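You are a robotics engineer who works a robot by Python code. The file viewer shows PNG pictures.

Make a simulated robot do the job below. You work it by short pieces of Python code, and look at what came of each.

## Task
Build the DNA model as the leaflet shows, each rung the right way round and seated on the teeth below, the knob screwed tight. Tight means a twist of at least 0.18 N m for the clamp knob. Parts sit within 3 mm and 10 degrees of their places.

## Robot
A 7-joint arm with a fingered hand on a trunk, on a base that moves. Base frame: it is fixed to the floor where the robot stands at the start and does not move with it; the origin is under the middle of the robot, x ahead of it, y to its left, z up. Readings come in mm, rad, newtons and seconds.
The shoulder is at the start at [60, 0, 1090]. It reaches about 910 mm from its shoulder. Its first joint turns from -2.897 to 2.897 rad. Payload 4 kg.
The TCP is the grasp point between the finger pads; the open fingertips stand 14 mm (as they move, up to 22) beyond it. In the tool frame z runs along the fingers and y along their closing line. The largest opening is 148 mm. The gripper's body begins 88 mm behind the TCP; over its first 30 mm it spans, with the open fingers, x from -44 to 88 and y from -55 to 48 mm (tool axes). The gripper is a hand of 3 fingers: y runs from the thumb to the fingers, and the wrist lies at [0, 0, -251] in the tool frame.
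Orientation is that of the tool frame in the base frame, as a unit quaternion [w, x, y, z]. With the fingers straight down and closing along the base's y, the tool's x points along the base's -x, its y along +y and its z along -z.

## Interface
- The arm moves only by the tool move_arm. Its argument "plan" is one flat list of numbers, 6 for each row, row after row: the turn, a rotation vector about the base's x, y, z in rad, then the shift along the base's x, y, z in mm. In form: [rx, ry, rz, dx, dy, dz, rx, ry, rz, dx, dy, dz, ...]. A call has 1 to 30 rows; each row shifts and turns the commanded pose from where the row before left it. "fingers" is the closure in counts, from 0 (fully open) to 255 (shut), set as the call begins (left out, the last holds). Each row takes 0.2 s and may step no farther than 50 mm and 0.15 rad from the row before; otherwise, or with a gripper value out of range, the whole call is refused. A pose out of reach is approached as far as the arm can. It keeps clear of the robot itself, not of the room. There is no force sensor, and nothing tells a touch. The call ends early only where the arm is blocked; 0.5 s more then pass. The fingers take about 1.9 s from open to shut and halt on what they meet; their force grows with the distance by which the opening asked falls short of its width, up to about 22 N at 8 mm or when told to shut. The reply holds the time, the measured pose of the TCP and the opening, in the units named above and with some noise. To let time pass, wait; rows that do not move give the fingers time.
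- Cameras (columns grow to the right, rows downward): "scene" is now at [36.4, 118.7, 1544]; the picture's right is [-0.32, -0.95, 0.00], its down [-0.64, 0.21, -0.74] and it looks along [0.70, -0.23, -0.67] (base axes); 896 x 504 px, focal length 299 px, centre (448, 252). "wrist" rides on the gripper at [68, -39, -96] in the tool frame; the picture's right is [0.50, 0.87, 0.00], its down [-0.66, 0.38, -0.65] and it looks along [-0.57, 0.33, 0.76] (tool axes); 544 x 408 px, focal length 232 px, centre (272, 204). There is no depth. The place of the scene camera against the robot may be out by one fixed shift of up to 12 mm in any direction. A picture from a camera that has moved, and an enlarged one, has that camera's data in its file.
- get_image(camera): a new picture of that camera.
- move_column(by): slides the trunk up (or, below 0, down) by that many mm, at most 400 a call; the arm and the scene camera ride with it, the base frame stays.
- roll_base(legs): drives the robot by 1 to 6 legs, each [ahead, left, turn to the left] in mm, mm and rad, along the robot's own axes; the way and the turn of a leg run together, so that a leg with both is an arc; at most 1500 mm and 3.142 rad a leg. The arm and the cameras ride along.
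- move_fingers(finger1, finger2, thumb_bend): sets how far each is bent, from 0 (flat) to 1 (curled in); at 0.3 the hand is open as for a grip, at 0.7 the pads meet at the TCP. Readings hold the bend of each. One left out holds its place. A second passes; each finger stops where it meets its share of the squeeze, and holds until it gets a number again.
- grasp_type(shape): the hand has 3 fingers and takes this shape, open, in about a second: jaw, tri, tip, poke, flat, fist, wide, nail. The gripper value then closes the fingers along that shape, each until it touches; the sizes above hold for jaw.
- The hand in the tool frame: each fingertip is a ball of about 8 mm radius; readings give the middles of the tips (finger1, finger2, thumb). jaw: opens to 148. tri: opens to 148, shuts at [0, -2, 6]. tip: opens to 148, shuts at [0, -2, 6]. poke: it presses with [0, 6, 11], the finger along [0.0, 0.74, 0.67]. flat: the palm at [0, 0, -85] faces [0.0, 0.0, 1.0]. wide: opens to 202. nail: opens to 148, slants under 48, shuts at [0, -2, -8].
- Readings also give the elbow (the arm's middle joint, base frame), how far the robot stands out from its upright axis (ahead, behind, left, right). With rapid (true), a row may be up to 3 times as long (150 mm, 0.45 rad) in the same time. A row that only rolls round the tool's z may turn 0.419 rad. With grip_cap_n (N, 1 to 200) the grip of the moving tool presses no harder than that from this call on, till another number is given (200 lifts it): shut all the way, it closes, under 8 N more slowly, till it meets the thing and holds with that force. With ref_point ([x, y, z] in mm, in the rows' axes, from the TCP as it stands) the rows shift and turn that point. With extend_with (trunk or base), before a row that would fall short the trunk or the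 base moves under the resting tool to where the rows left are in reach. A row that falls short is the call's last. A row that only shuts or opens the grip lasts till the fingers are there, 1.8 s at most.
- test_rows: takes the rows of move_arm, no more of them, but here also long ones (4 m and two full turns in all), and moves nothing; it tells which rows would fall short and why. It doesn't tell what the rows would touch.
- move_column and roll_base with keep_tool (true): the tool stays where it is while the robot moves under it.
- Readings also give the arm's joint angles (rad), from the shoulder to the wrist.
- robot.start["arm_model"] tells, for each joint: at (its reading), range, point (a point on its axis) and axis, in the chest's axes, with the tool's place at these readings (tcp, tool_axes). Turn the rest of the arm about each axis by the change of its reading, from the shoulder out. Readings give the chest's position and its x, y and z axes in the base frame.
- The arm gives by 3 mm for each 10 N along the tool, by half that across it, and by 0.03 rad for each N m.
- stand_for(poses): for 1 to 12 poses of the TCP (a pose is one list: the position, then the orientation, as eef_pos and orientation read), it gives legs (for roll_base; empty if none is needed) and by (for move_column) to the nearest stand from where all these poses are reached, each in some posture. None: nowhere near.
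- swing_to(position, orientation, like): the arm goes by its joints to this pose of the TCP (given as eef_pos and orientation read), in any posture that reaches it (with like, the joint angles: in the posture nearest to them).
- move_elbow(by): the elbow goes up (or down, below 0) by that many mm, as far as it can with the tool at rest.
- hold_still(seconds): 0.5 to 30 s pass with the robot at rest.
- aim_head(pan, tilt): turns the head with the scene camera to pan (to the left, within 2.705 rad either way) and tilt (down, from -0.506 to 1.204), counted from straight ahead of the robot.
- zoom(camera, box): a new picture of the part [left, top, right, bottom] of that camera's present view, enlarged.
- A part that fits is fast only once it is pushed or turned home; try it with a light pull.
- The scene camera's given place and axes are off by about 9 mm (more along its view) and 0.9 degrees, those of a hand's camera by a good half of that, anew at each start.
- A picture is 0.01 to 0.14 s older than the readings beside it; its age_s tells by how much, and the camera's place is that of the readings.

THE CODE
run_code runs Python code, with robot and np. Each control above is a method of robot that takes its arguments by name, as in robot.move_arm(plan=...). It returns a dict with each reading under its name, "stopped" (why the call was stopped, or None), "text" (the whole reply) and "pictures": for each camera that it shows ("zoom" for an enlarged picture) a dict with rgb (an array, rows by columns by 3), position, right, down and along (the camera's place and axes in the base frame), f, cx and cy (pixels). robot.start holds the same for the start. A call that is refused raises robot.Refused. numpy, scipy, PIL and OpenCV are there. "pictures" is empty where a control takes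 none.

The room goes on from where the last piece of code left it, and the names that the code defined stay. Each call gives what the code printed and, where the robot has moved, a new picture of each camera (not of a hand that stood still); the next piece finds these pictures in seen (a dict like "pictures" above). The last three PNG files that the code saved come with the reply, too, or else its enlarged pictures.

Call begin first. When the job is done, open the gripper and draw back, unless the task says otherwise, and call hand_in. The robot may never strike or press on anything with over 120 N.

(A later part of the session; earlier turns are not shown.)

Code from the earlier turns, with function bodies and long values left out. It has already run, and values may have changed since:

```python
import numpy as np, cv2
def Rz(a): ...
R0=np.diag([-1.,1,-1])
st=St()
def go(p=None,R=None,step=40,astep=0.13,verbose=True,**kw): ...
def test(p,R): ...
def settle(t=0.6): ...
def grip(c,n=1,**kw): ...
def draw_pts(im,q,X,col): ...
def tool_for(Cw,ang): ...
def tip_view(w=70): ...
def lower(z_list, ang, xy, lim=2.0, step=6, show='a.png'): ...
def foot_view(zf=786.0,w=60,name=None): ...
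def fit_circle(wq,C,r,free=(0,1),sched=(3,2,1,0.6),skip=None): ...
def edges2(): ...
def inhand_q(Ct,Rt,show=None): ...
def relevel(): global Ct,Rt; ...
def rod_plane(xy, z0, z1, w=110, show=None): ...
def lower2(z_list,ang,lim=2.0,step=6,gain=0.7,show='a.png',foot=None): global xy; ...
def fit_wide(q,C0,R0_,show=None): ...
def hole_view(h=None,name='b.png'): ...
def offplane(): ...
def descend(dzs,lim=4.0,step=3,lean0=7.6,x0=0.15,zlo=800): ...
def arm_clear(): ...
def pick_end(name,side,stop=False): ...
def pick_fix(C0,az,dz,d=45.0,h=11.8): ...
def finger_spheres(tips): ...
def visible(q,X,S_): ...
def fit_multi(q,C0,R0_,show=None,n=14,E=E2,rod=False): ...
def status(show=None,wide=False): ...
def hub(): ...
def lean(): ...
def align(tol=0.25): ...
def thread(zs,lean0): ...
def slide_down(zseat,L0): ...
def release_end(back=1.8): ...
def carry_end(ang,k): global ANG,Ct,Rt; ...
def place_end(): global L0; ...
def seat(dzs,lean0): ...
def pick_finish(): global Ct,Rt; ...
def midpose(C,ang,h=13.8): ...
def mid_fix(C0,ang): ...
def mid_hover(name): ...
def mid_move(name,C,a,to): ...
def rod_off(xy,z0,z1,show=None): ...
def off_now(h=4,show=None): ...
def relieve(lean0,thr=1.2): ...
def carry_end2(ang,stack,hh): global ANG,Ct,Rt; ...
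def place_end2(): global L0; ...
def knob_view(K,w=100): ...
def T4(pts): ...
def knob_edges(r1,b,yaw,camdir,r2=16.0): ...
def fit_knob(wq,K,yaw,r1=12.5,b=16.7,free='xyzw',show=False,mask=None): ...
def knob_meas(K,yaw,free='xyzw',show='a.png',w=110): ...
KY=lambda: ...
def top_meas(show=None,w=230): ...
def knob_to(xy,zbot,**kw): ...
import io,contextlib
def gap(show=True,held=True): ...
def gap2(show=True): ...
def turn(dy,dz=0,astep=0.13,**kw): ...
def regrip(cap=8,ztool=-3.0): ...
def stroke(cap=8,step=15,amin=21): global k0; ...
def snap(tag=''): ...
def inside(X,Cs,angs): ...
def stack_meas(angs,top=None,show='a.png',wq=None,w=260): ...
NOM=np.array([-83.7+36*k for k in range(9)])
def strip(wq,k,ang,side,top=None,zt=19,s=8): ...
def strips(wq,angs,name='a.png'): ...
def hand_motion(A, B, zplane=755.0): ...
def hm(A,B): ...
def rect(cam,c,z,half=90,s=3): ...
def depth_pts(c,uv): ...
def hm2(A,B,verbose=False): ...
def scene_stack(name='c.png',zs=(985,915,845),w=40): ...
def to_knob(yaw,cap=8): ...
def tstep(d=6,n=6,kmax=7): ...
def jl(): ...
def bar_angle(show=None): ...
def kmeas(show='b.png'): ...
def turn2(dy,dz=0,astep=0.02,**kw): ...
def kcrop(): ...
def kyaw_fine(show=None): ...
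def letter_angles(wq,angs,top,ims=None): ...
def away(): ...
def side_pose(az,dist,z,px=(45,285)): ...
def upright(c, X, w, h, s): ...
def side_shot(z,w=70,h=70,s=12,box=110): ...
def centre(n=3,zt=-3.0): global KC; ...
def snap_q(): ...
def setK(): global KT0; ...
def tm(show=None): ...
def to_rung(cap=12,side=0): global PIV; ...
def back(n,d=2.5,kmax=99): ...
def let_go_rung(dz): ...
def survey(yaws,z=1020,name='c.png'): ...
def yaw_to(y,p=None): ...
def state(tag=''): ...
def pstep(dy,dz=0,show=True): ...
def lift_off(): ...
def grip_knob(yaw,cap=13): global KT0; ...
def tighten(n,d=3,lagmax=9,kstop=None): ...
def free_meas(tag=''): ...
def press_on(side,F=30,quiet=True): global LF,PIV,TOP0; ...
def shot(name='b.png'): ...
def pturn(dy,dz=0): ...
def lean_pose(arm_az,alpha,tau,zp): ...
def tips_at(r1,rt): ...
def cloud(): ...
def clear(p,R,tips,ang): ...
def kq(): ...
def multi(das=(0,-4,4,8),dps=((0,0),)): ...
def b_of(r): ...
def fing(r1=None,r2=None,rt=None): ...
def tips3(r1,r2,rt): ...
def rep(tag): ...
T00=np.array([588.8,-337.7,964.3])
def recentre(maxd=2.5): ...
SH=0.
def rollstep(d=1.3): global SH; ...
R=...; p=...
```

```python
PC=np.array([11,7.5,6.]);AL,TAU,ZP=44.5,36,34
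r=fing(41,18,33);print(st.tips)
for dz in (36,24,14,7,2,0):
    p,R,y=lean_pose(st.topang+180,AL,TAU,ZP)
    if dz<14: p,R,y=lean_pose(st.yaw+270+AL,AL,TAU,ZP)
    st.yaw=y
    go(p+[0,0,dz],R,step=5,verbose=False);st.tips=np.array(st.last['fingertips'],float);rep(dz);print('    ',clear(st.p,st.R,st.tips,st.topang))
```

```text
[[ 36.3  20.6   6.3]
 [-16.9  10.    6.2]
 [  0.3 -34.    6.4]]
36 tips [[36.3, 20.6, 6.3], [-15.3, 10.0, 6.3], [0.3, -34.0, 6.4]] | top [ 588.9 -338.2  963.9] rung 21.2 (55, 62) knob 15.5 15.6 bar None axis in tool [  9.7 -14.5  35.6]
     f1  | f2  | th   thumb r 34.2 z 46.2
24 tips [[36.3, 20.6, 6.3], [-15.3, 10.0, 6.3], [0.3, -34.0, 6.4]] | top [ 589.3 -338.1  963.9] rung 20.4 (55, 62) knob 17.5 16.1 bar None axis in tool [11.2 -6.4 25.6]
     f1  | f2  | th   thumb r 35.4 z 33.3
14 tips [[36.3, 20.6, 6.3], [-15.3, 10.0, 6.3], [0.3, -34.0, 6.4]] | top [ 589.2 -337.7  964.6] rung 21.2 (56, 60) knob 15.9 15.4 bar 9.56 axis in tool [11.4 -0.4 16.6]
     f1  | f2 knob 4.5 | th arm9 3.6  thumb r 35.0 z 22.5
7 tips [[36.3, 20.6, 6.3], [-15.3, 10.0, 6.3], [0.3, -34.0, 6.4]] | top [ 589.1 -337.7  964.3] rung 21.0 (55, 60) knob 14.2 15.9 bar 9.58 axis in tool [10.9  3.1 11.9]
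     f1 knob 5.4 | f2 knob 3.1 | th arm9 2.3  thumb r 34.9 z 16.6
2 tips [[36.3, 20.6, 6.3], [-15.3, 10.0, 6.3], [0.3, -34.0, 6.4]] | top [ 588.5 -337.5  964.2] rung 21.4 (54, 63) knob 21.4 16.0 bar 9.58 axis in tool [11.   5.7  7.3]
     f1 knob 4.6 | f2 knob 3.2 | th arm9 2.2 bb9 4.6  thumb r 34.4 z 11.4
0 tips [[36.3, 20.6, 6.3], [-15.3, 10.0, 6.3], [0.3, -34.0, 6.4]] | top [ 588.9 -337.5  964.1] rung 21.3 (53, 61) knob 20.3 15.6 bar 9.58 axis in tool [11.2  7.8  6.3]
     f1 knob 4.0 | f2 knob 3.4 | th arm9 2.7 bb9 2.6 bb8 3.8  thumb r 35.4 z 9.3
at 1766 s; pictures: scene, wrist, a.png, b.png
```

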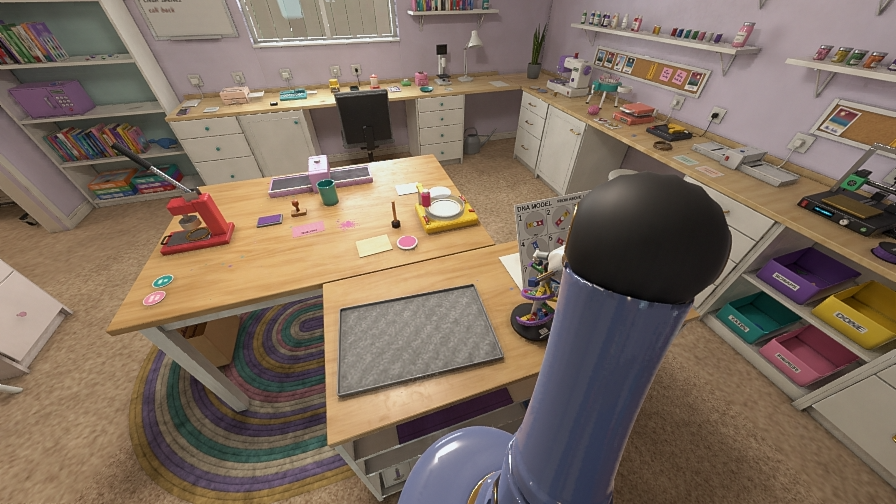

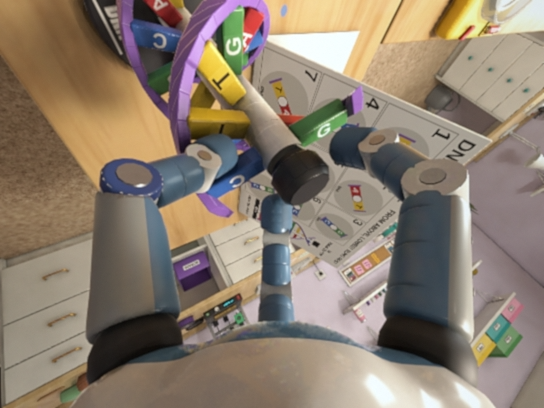

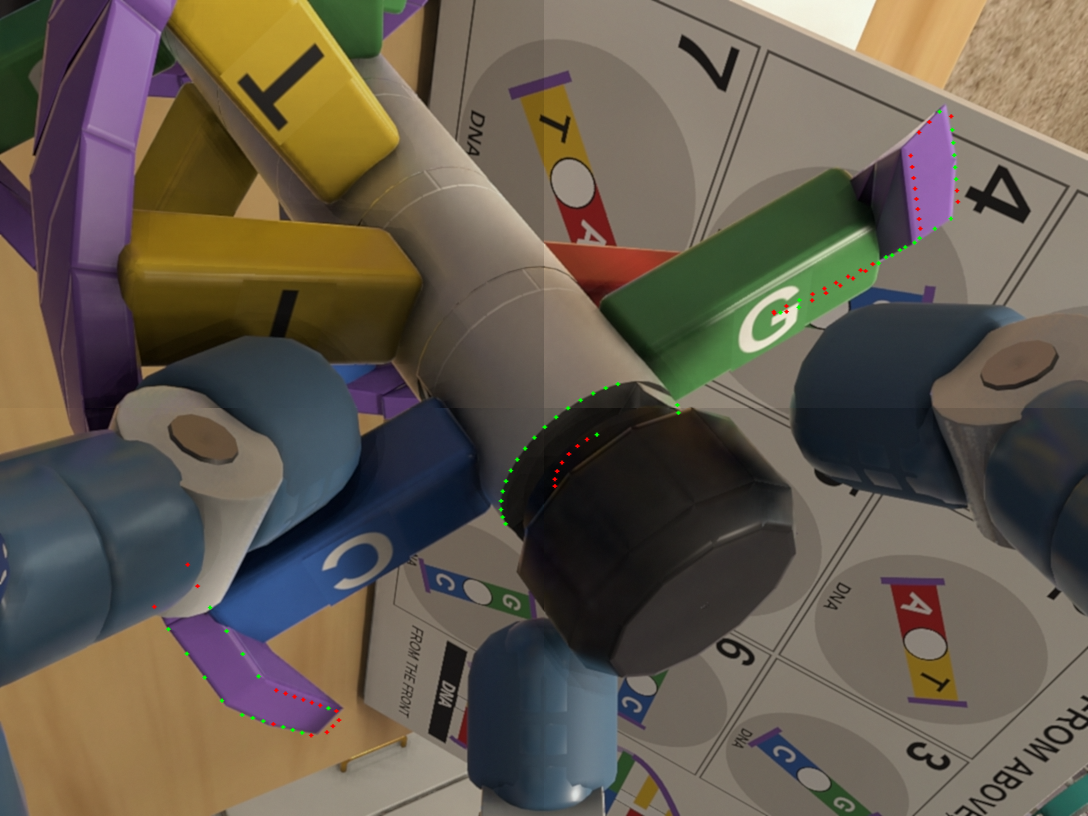

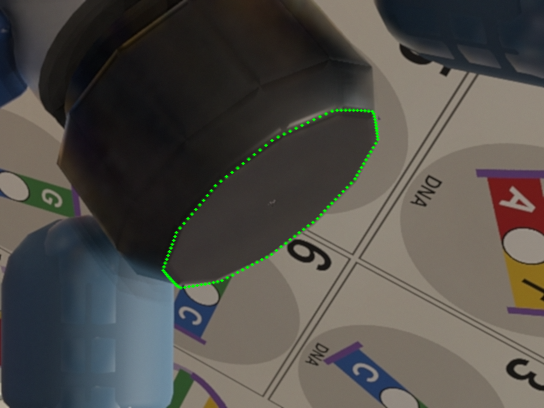

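```python
def rep(tag):
    setK()
    with contextlib.redirect_stdout(io.StringIO()): C,a,ql=top_meas('a.png')
    if ql[0]>36: st.top=C;st.topang=a
    k=kq();st.KNOBYAW=k[2]
    print(tag,'tips',st.tips.round(1).tolist(),'| top',C.round(1),'rung %.1f'%a,ql[:2],'knob',k[0],k[2],'bar',bar_angle(),'axis in tool',(st.R.T@(st.top+[0,0,ZP]-st.p)).round(1))
st.KNOBYAW=16
r=fing(35,11.5,28);rep('touch')
r=fing(32,8,25);rep('s1')
r=fing(rt=22);rep('s2');print('    ',clear(st.p,st.R,st.tips,st.topang))
```

```text
touch tips [[31.3, 17.7, 5.9], [-9.6, 6.0, 6.4], [-0.6, -27.5, 5.3]] | top [ 589.7 -338.1  963.9] rung 21.9 (57, 63) knob 21.3 16.9 bar 9.7 axis in tool [10.9  8.5  7.1]
s1 tips [[31.4, 16.3, 7.0], [-10.0, 4.8, 7.5], [-0.1, -26.6, 6.8]] | top [ 589.9 -338.2  963. ] rung 22.9 (57, 65) knob 21.9 17.9 bar 9.83 axis in tool [10.9  8.1  7.9]
s2 tips [[31.4, 18.7, 5.6], [-9.0, 6.9, 7.5], [0.0, -22.7, 6.3]] | top [ 590.8 -340.3  960.5] rung 26.2 (44, 55) knob 20.3 21.3 bar 10.63 axis in tool [ 9.4  8.  10.8]
     f1 knob -0.4 | f2 hub 4.0 knob -4.6 | th arm9 1.9  thumb r 29.0 z 19.6
at 1771 s; pictures: scene, wrist, a.png, b.png
```

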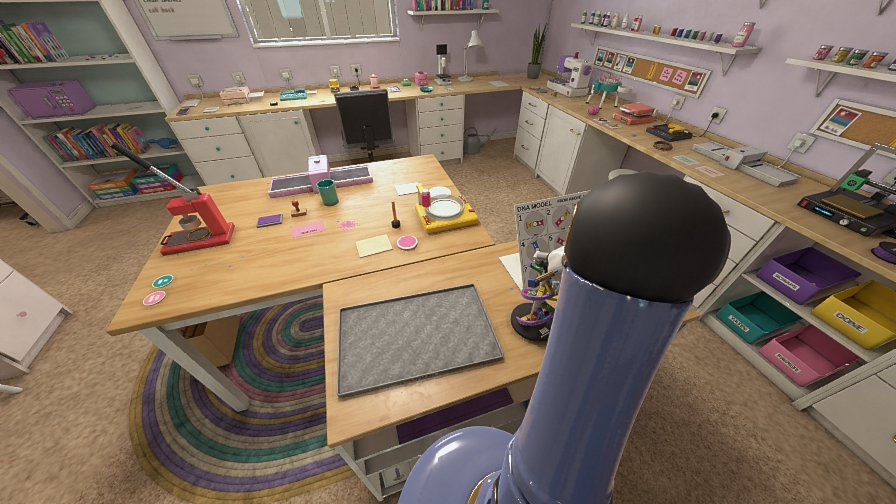

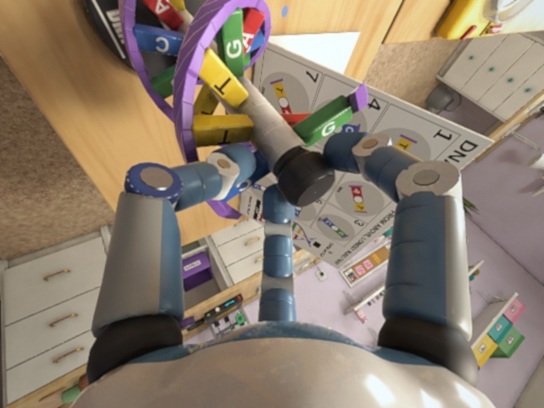

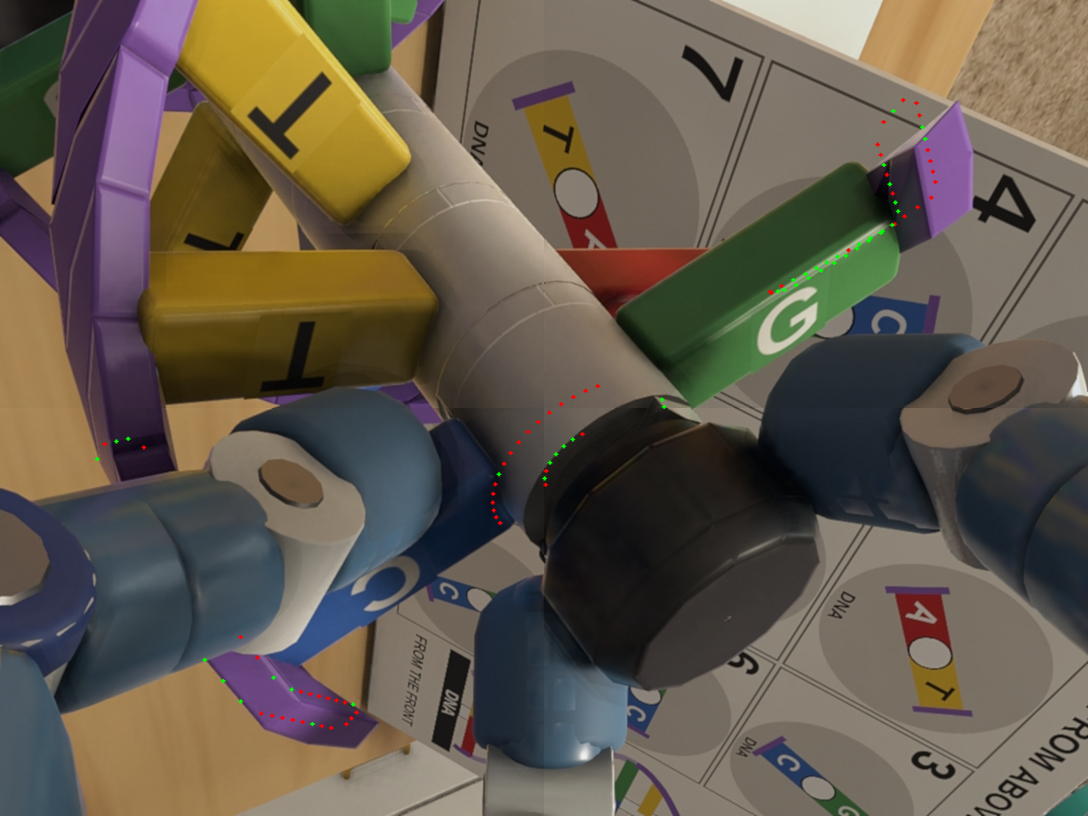

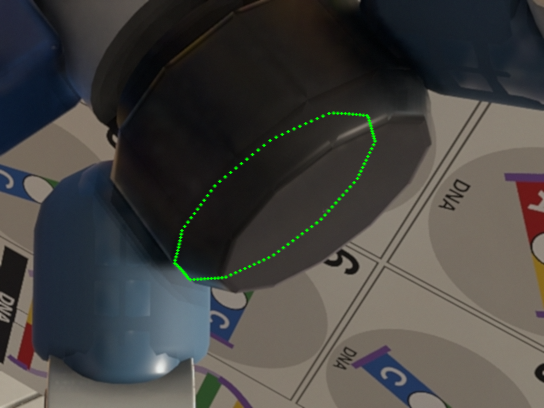

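```python
T1=np.array([589.5,-337.9,964.1])
ey=st.R[:,1].copy();ey[2]=0;ey/=np.linalg.norm(ey);ex=st.R[:,0]
st.top=T1.copy();st.topang=27
print(multi(das=(0,3),dps=[tuple((ey*a+ex*b)[:2]) for a in (2,4,6) for b in (-1.5,1)]))
rep('now');print(st.last['eef_pos']-st.p,clear(st.p,st.R,st.tips,st.topang))
```

```text
(array([ 591.8 , -338.38,  965.61]), np.float64(34.33), (52, 60, 0.062))
now tips [[31.4, 18.7, 5.6], [-9.0, 6.9, 7.5], [0.0, -22.7, 6.3]] | top [ 591.8 -338.5  965.5] rung 36.0 (46, 53) knob 25.9 22.2 bar 10.68 axis in tool [11.5 11.1  6.9]
[ 7.271  0.105 -1.707] f1 knob -2.5 | f2 hub 1.7 knob -2.5 | th arm9 4.6  thumb r 30.0 z 14.6
at 1772 s; pictures: scene, wrist, a.png, b.png
```

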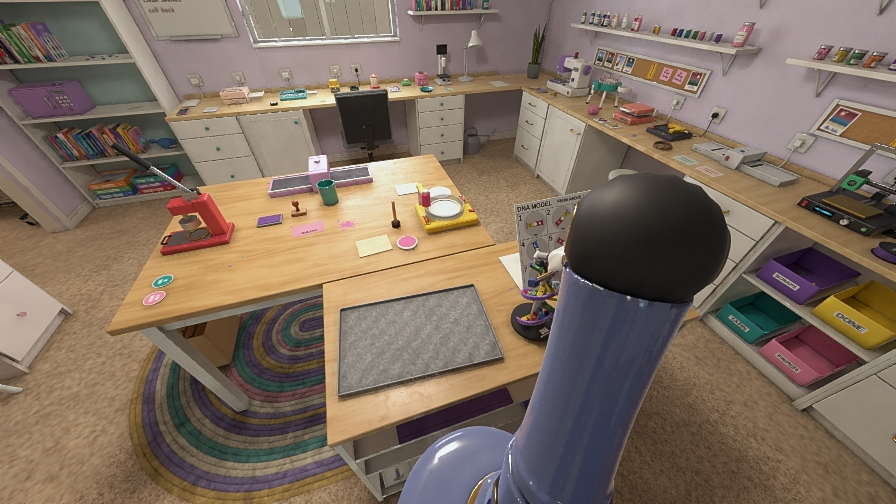

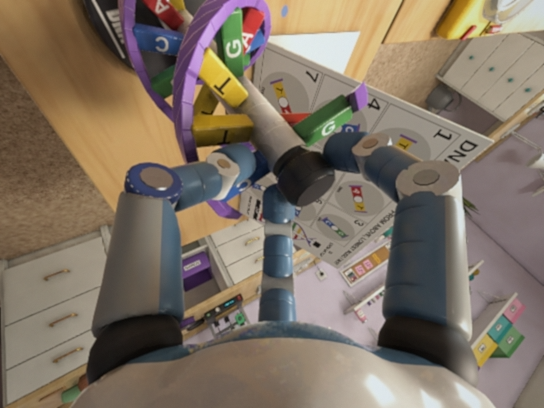

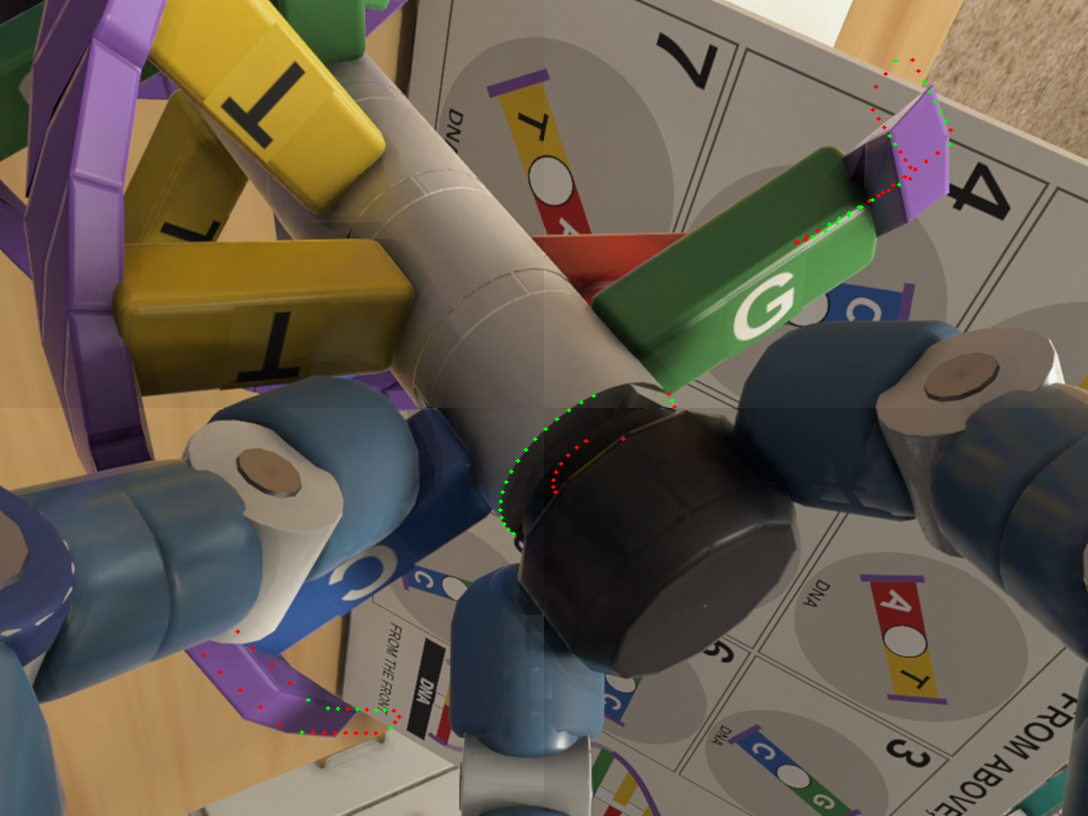

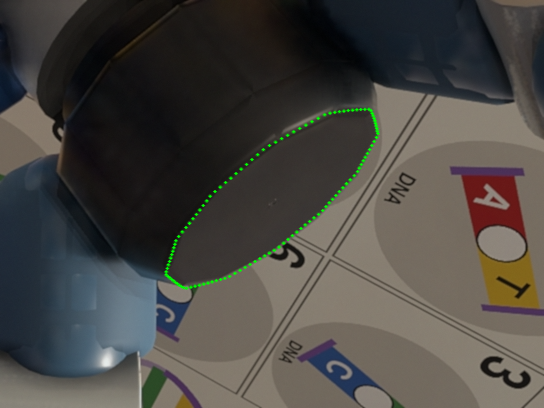

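```python
st.topang=26
print(multi(das=(0,-2,2)))
rep('now');print(clear(st.p,st.R,st.tips,st.topang))
```

```text
(array([ 591.77, -338.7 ,  965.43]), np.float64(27.47), (53, 64, 0.106))
now tips [[31.4, 18.7, 5.6], [-9.0, 6.9, 7.5], [0.0, -22.7, 6.3]] | top [ 590.9 -337.   966.5] rung 26.9 (49, 58) knob 26.0 21.4 bar 10.66 axis in tool [12.4 10.5  5.3]
f1 knob -3.0 | f2 hub 1.9 knob -1.6 | th arm9 -1.1  thumb r 29.1 z 13.7
at 1772 s; pictures: scene, wrist, a.png, b.png
```

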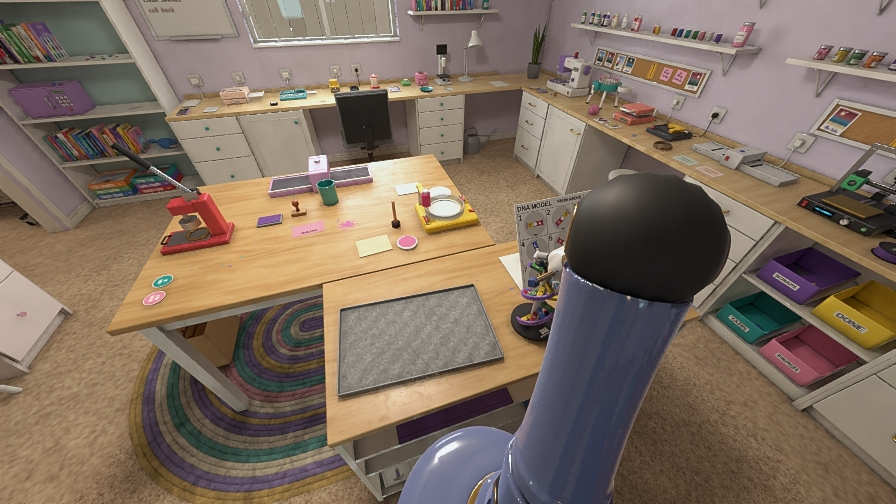

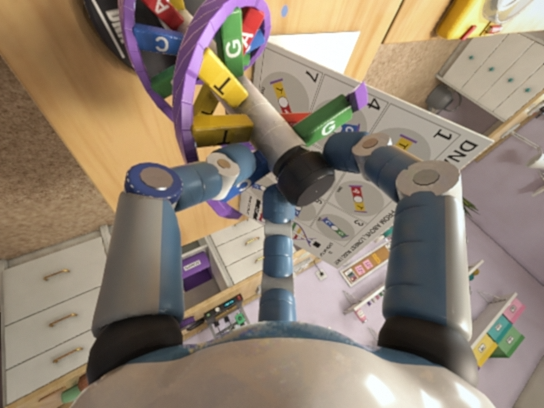

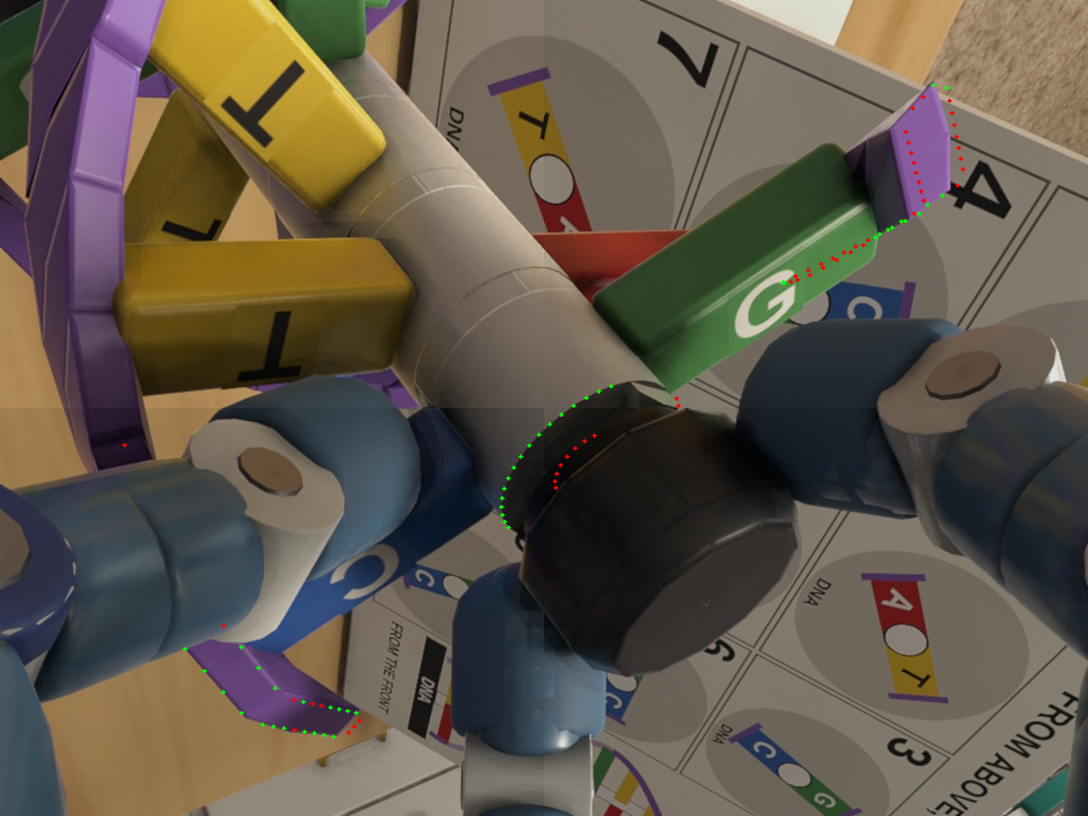

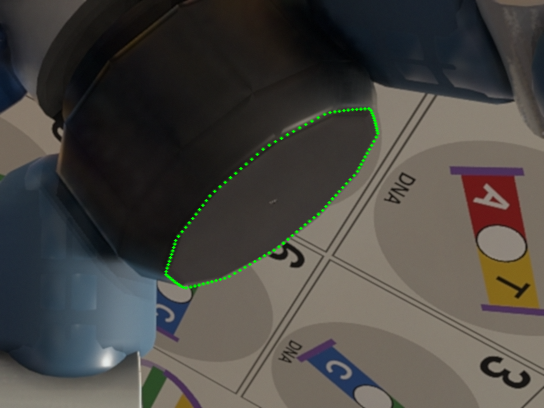

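```python
st.top=np.array([591.6,-338.2,965.5]);st.topang=27.3
r=fing(30,4);rep('s3')
r=fing(28.5,0);rep('s4');print(st.last['bend'],clear(st.p,st.R,st.tips,st.topang))
```

```text
s3 tips [[30.1, 16.5, 7.3], [-10.6, 3.7, 6.6], [0.1, -24.0, 5.3]] | top [ 590.4 -336.9  966.6] rung 29.2 (45, 51) knob 24.7 3.1 bar 10.61 axis in tool [12.3 10.2  4.9]
s4 tips [[28.4, 17.4, 6.6], [-11.0, 5.4, 6.6], [0.4, -23.1, 5.2]] | top [ 588.4 -338.6  964.8] rung 26.8 (52, 64) knob 24.5 23.5 bar 10.65 axis in tool [9.9 8.2 5.7]
[0.56, 0.68, 0.61] f1 knob -3.1 | f2 hub 2.3 knob -2.2 | th arm9 0.2  thumb r 27.3 z 16.0
at 1775 s; pictures: scene, wrist, a.png, b.png
```

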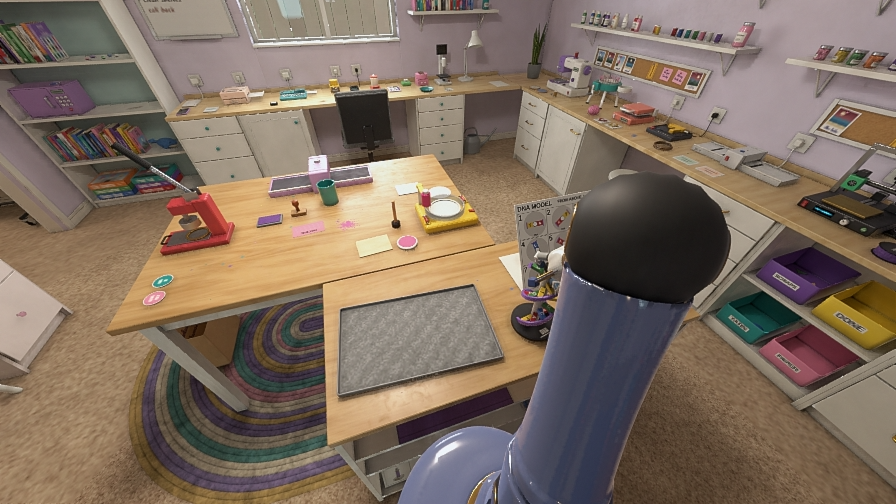

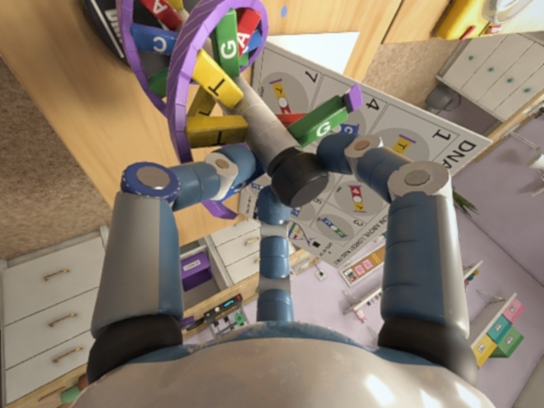

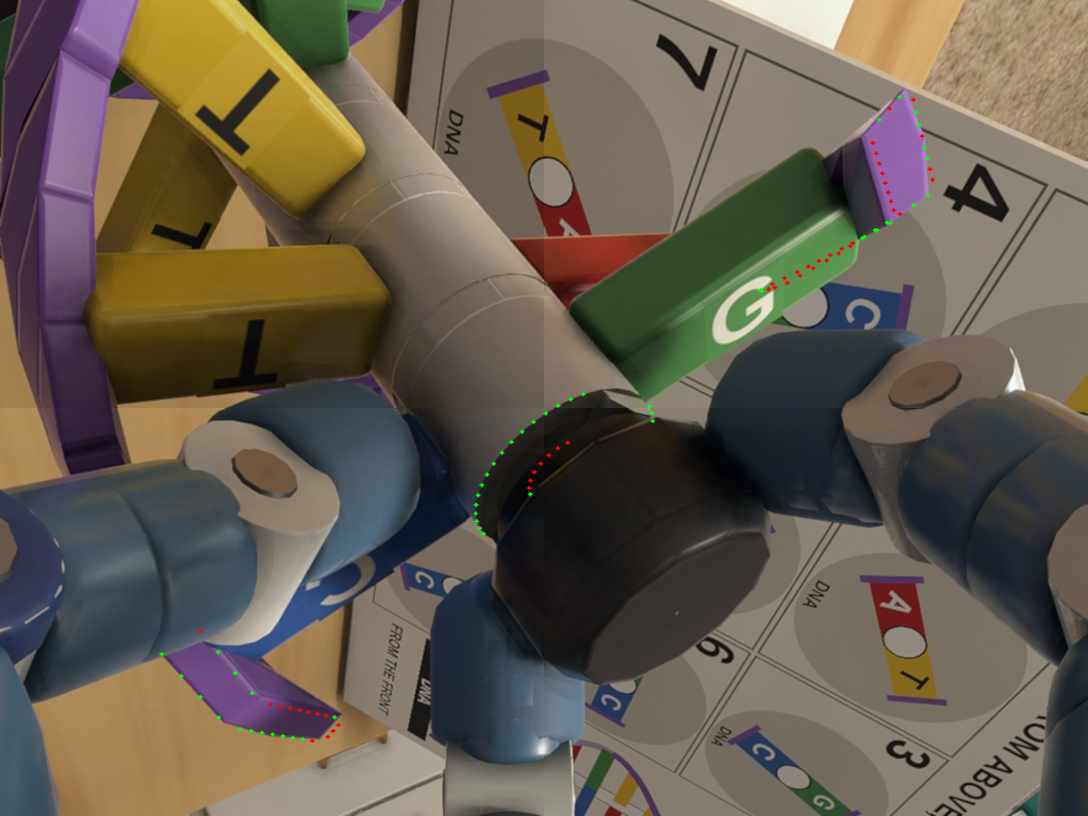

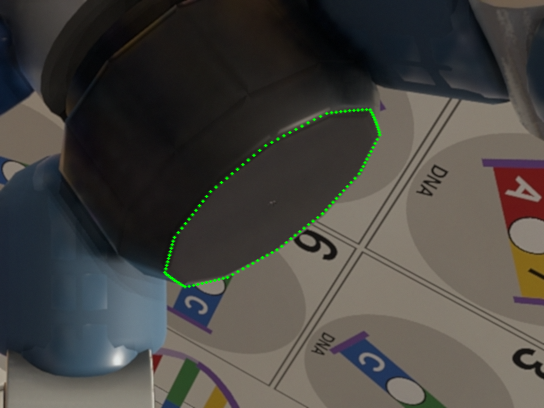

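```python
def rep2(tag,da=0):
    st.topang+=da
    q=multi(das=(0,-2.5,2.5));k=kq();st.KNOBYAW=k[2]
    print(tag,'tips',st.tips.round(1).tolist(),'| top',q[0].round(1),'rung %.1f'%q[1],q[2][:2],'knob',k,'bar',bar_angle(),'axis in tool',(st.R.T@(st.top+[0,0,ZP]-st.p)).round(1))
r=fing(rt=19);rep2('s5',2)
r=fing(rt=16.5);rep2('s6',2);print(st.last['bend'],clear(st.p,st.R,st.tips,st.topang))
```

```text
s5 tips [[28.5, 16.9, 7.2], [-12.5, 6.3, 6.8], [0.0, -18.7, 6.6]] | top [ 591.  -341.   964.4] rung 27.5 (61, 69) knob (23.2, np.float64(0.78), 22.9) bar 10.88 axis in tool [ 8.9 10.7  8. ]
s6 tips [[27.6, 14.6, 7.6], [-13.0, 4.7, 6.4], [-0.1, -20.8, 8.6]] | top [ 589.8 -341.4  963.1] rung 32.7 (59, 63) knob (29.1, np.float64(0.82), 25.8) bar 13.68 axis in tool [7.9 9.1 8.5]
[0.57, 0.66, 0.65] f1 knob -3.1 | f2 hub 3.5 knob -1.7 | th arm9 2.1 hub 5.0  thumb r 25.4 z 16.3
at 1778 s; pictures: scene, wrist, a.png, b.png
```

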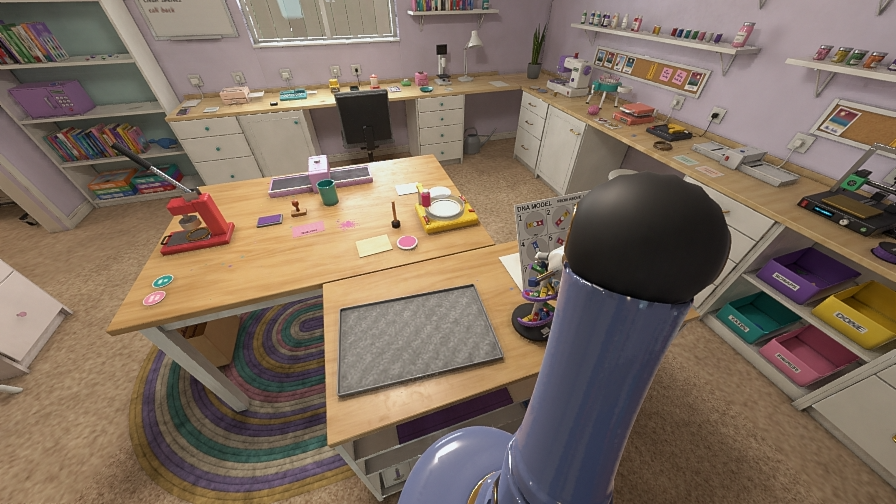

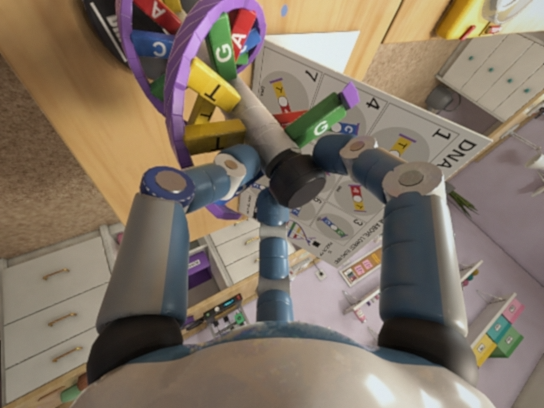

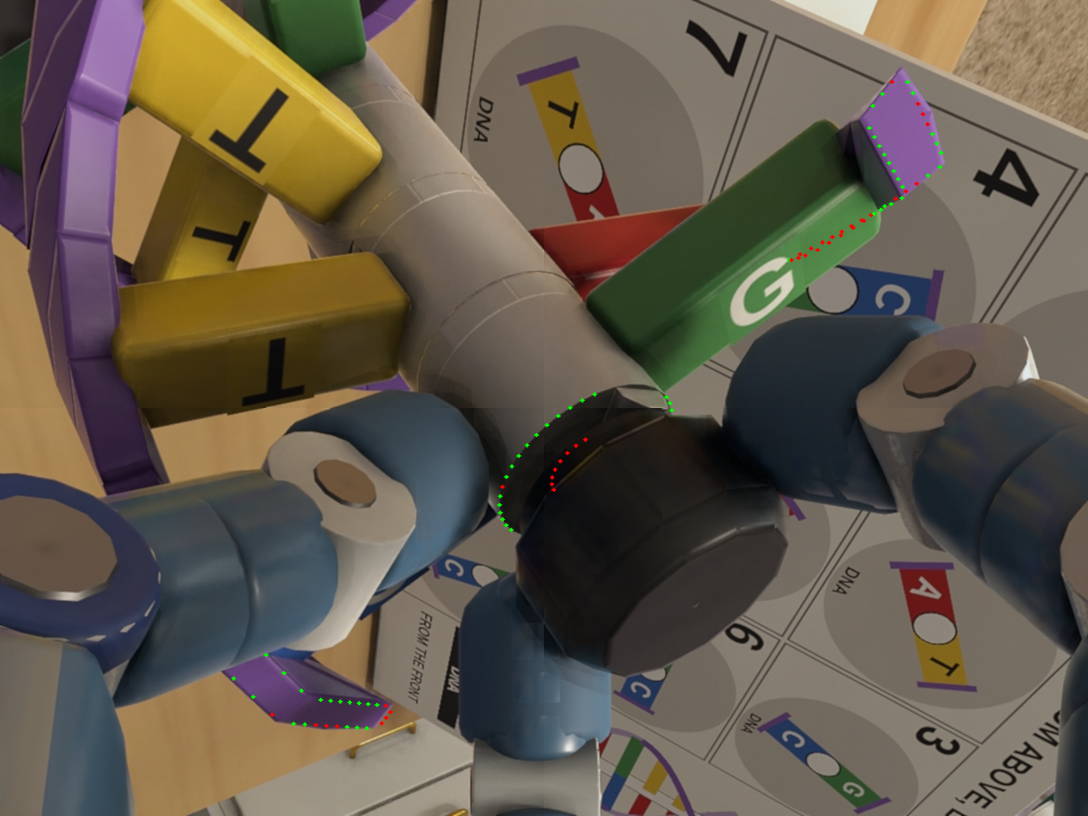

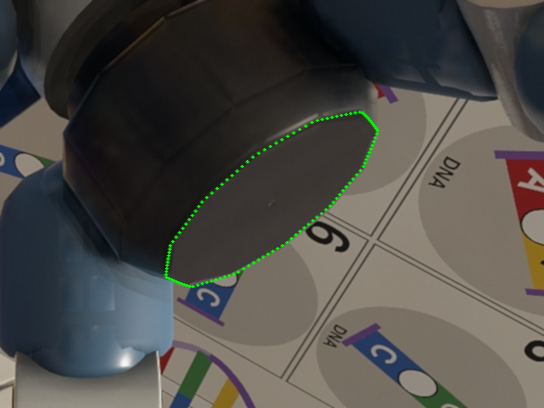

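```python
r=fing(rt=24);print(st.tips.round(1).tolist())
r=fing(35,15);print(st.tips.round(1).tolist())
r=fing(41,22,30);rep2('free');print(clear(st.p,st.R,st.tips,st.topang))
for dz in (5,10,15,20): print(dz,clear(st.p+[0,0,dz],st.R,st.tips,st.topang))
```

```text
[[28.1, 15.7, 5.9], [-12.2, 4.5, 6.5], [0.0, -28.4, 8.2]]
[[29.5, 17.3, 5.6], [-12.3, 4.7, 7.5], [0.3, -27.7, 8.0]]
free tips [[35.9, 20.4, 6.3], [-20.2, 11.5, 5.6], [-0.1, -30.0, 6.5]] | top [ 588.7 -342.3  962.9] rung 30.9 (54, 59) knob (28.1, np.float64(0.81), 24.0) bar 13.62 axis in tool [6.7 8.5 8.2]
f1  | f2 knob 3.7 | th   thumb r 32.9 z 12.8
5 f1  | f2 knob 3.7 | th   thumb r 32.9 z 17.8
10 f1  | f2 knob 4.4 | th   thumb r 32.9 z 22.8
15 f1  | f2  | th   thumb r 32.9 z 27.8
20 f1  | f2  | th   thumb r 32.9 z 32.8
at 1782 s; pictures: scene, wrist, a.png, b.png
```

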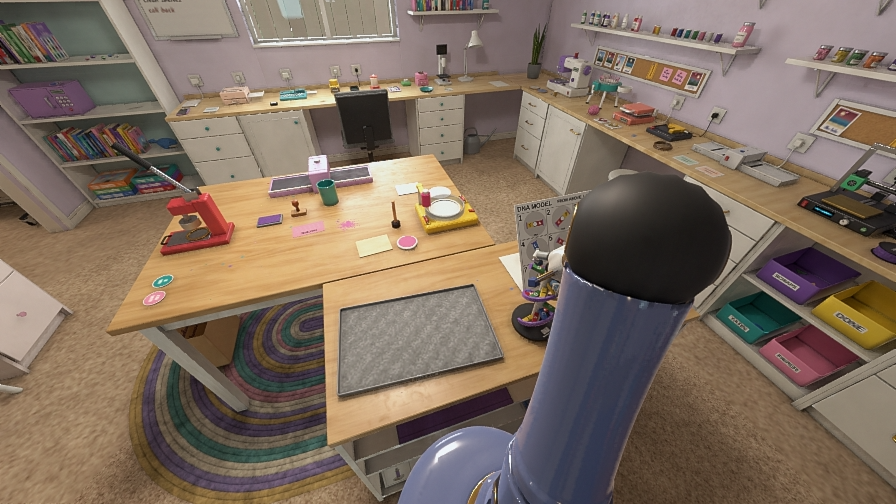

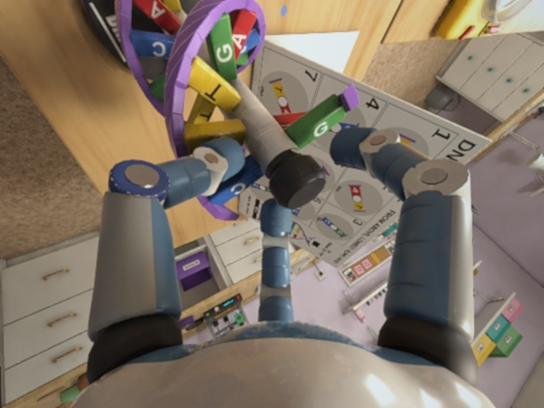

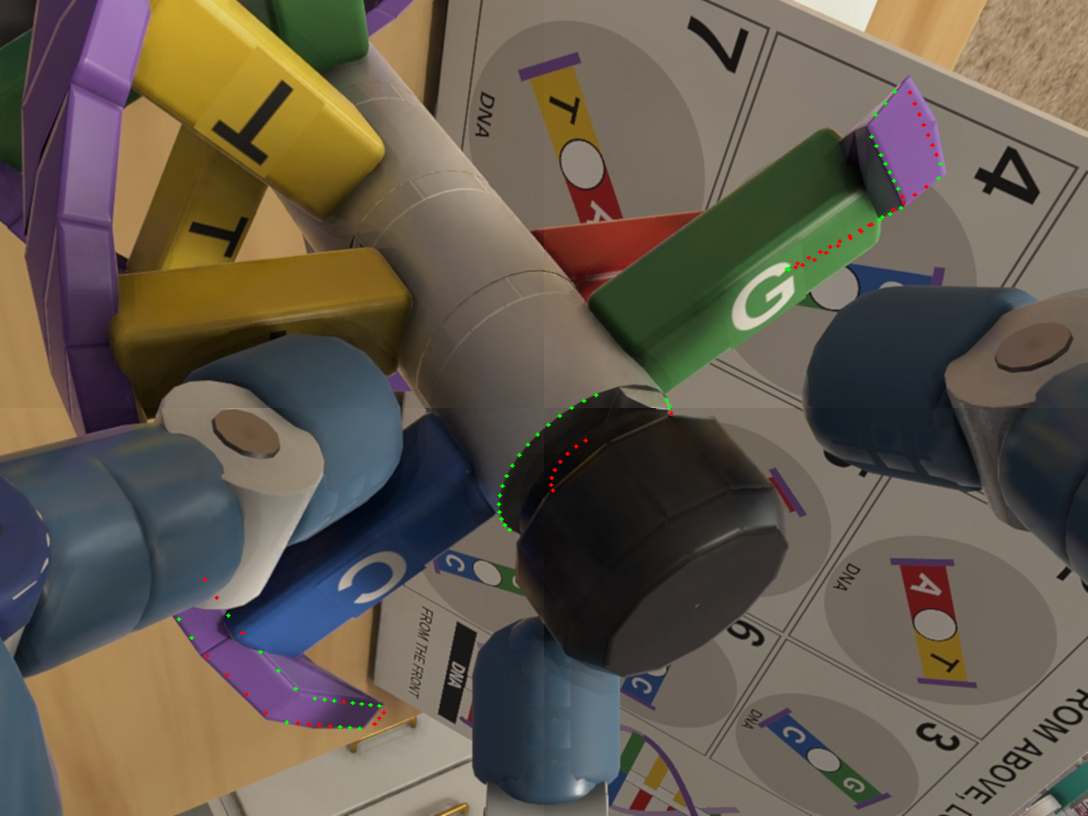

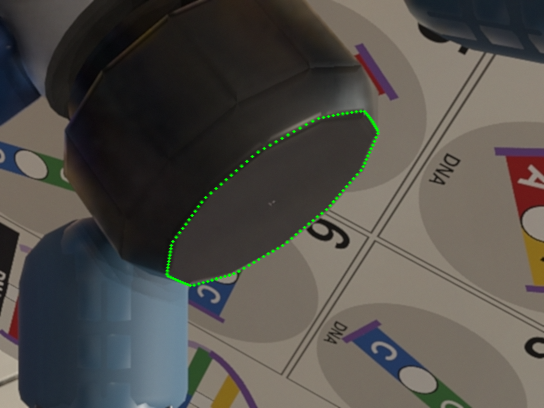

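```python
go(st.p+[0,0,30],step=6,verbose=False);go(st.p+[0,0,45],step=15,verbose=False)
r=grip(150,n=4,grip_cap_n=13)
st.yaw=-60.
go(np.array([st.top[0]-2,st.top[1],1075.]),Rz(st.yaw)@R0,verbose=True)
go(st.top+[0,0,48+27],step=10,verbose=False);st.tips=np.array(st.last['fingertips'],float)
st.top=st.top+[-2,-0.5,-1]
print(multi(das=(0,-3,3),dps=((0,0),(2,0),(-2,0))))
st.KABS=25;st.KNOBYAW=25
free_meas('down')
print(NOM)
```

```text
err [ 5.54  -1.999  0.   ] ang [-0.214 -0.141  0.155] j [0.368, 0.534, -0.436, 1.309, 0.222, 1.342, -1.326] open 61.0 chest z 1090.1
(array([ 586.3 , -339.29,  961.88]), np.float64(29.86), (55, 62, 0.056))
down FREE knob 24.8 (0.85) rung 29.9 diff -5.1 (57, 65, 0.054) top [ 586.3 -339.3  961.9] bar None
[-83.7 -47.7 -11.7  24.3  60.3  96.3 132.3 168.3 204.3]
at 1790 s; pictures: scene, wrist, a.png
```

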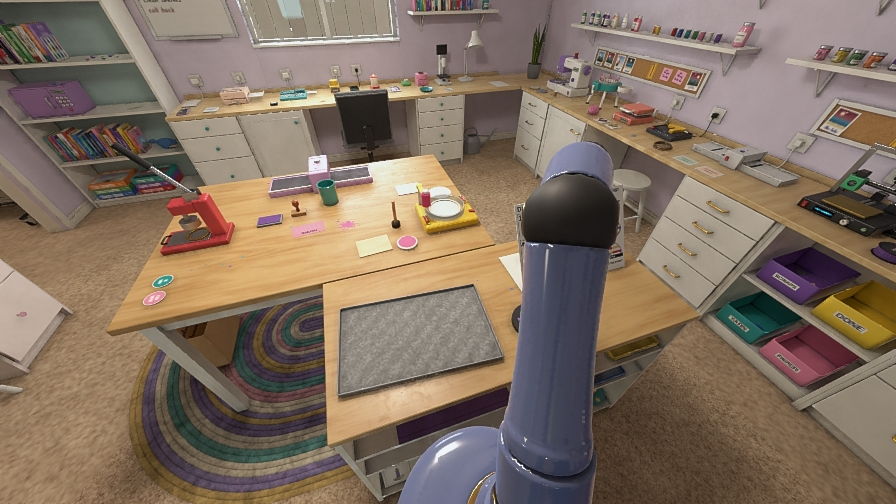

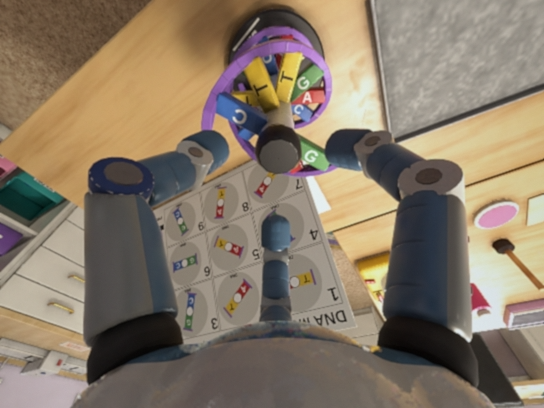

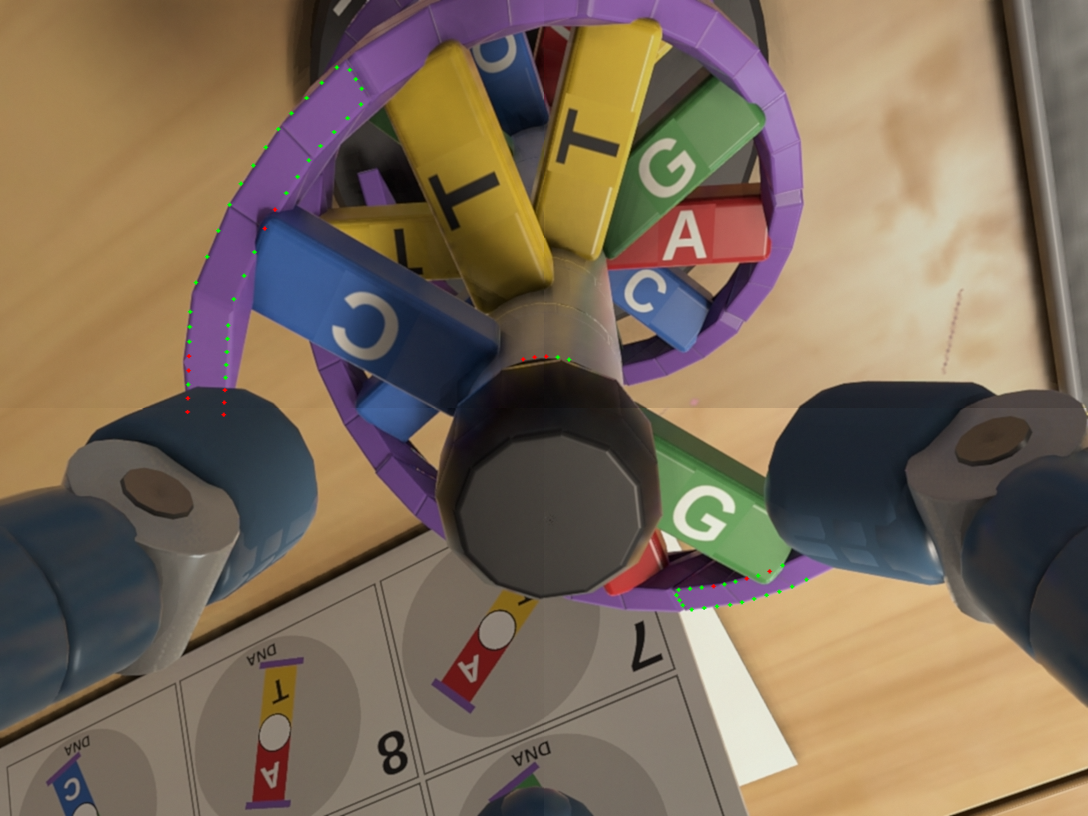

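```python
yaw_to(-20.2);free_meas('pre')
y0=(st.KABS-15)%30-30;print(y0)
grip_knob(y0)
tighten(8,d=3,lagmax=9)
```

```text
pre FREE knob 24.7 (0.92) rung 29.9 diff -5.2 (70, 86, 0.071) top [ 586.2 -340.5  962.2] bar None
-20.3
(array([ 585.56, -340.93,  962.92]), np.float64(29.95), (67, 83, 0.073))
cmd z 1006.8 yaw -20.3 gap_c 47.02 side [-0.11  0.56] rung [ 586.7  -340.41  961.8 ] ang 29.97 knob in tool [ 0.23  0.87 -2.06] kyaw 14.9 (54, 58) (57, 60, 0.045)
(24.6, np.float64(0.87), 24.5)
lag 0.25397087973359084
yaw -23.3 knob 23.0 (0.87) rung 28.6 diff -5.6 bar 13.12 lag 7.0 (46, 48, 0.087)
yaw -26.3 knob 20.0 (0.87) rung 25.7 diff -5.7 bar 13.27 lag 4.7 (53, 57, 0.07)
yaw -29.3 knob 17.4 (0.87) rung 23.3 diff -5.9 bar 13.43 lag 3.8 (46, 49, 0.078)
yaw -32.3 knob 16.0 (0.86) rung 21.7 diff -5.7 bar 13.25 lag 4.0 (57, 61, 0.085)
yaw -35.3 knob 15.7 (0.86) rung 21.3 diff -5.6 bar 12.85 lag 10.5 (53, 60, 0.111)
at 1817 s; pictures: scene, wrist, a.png, b.png
```

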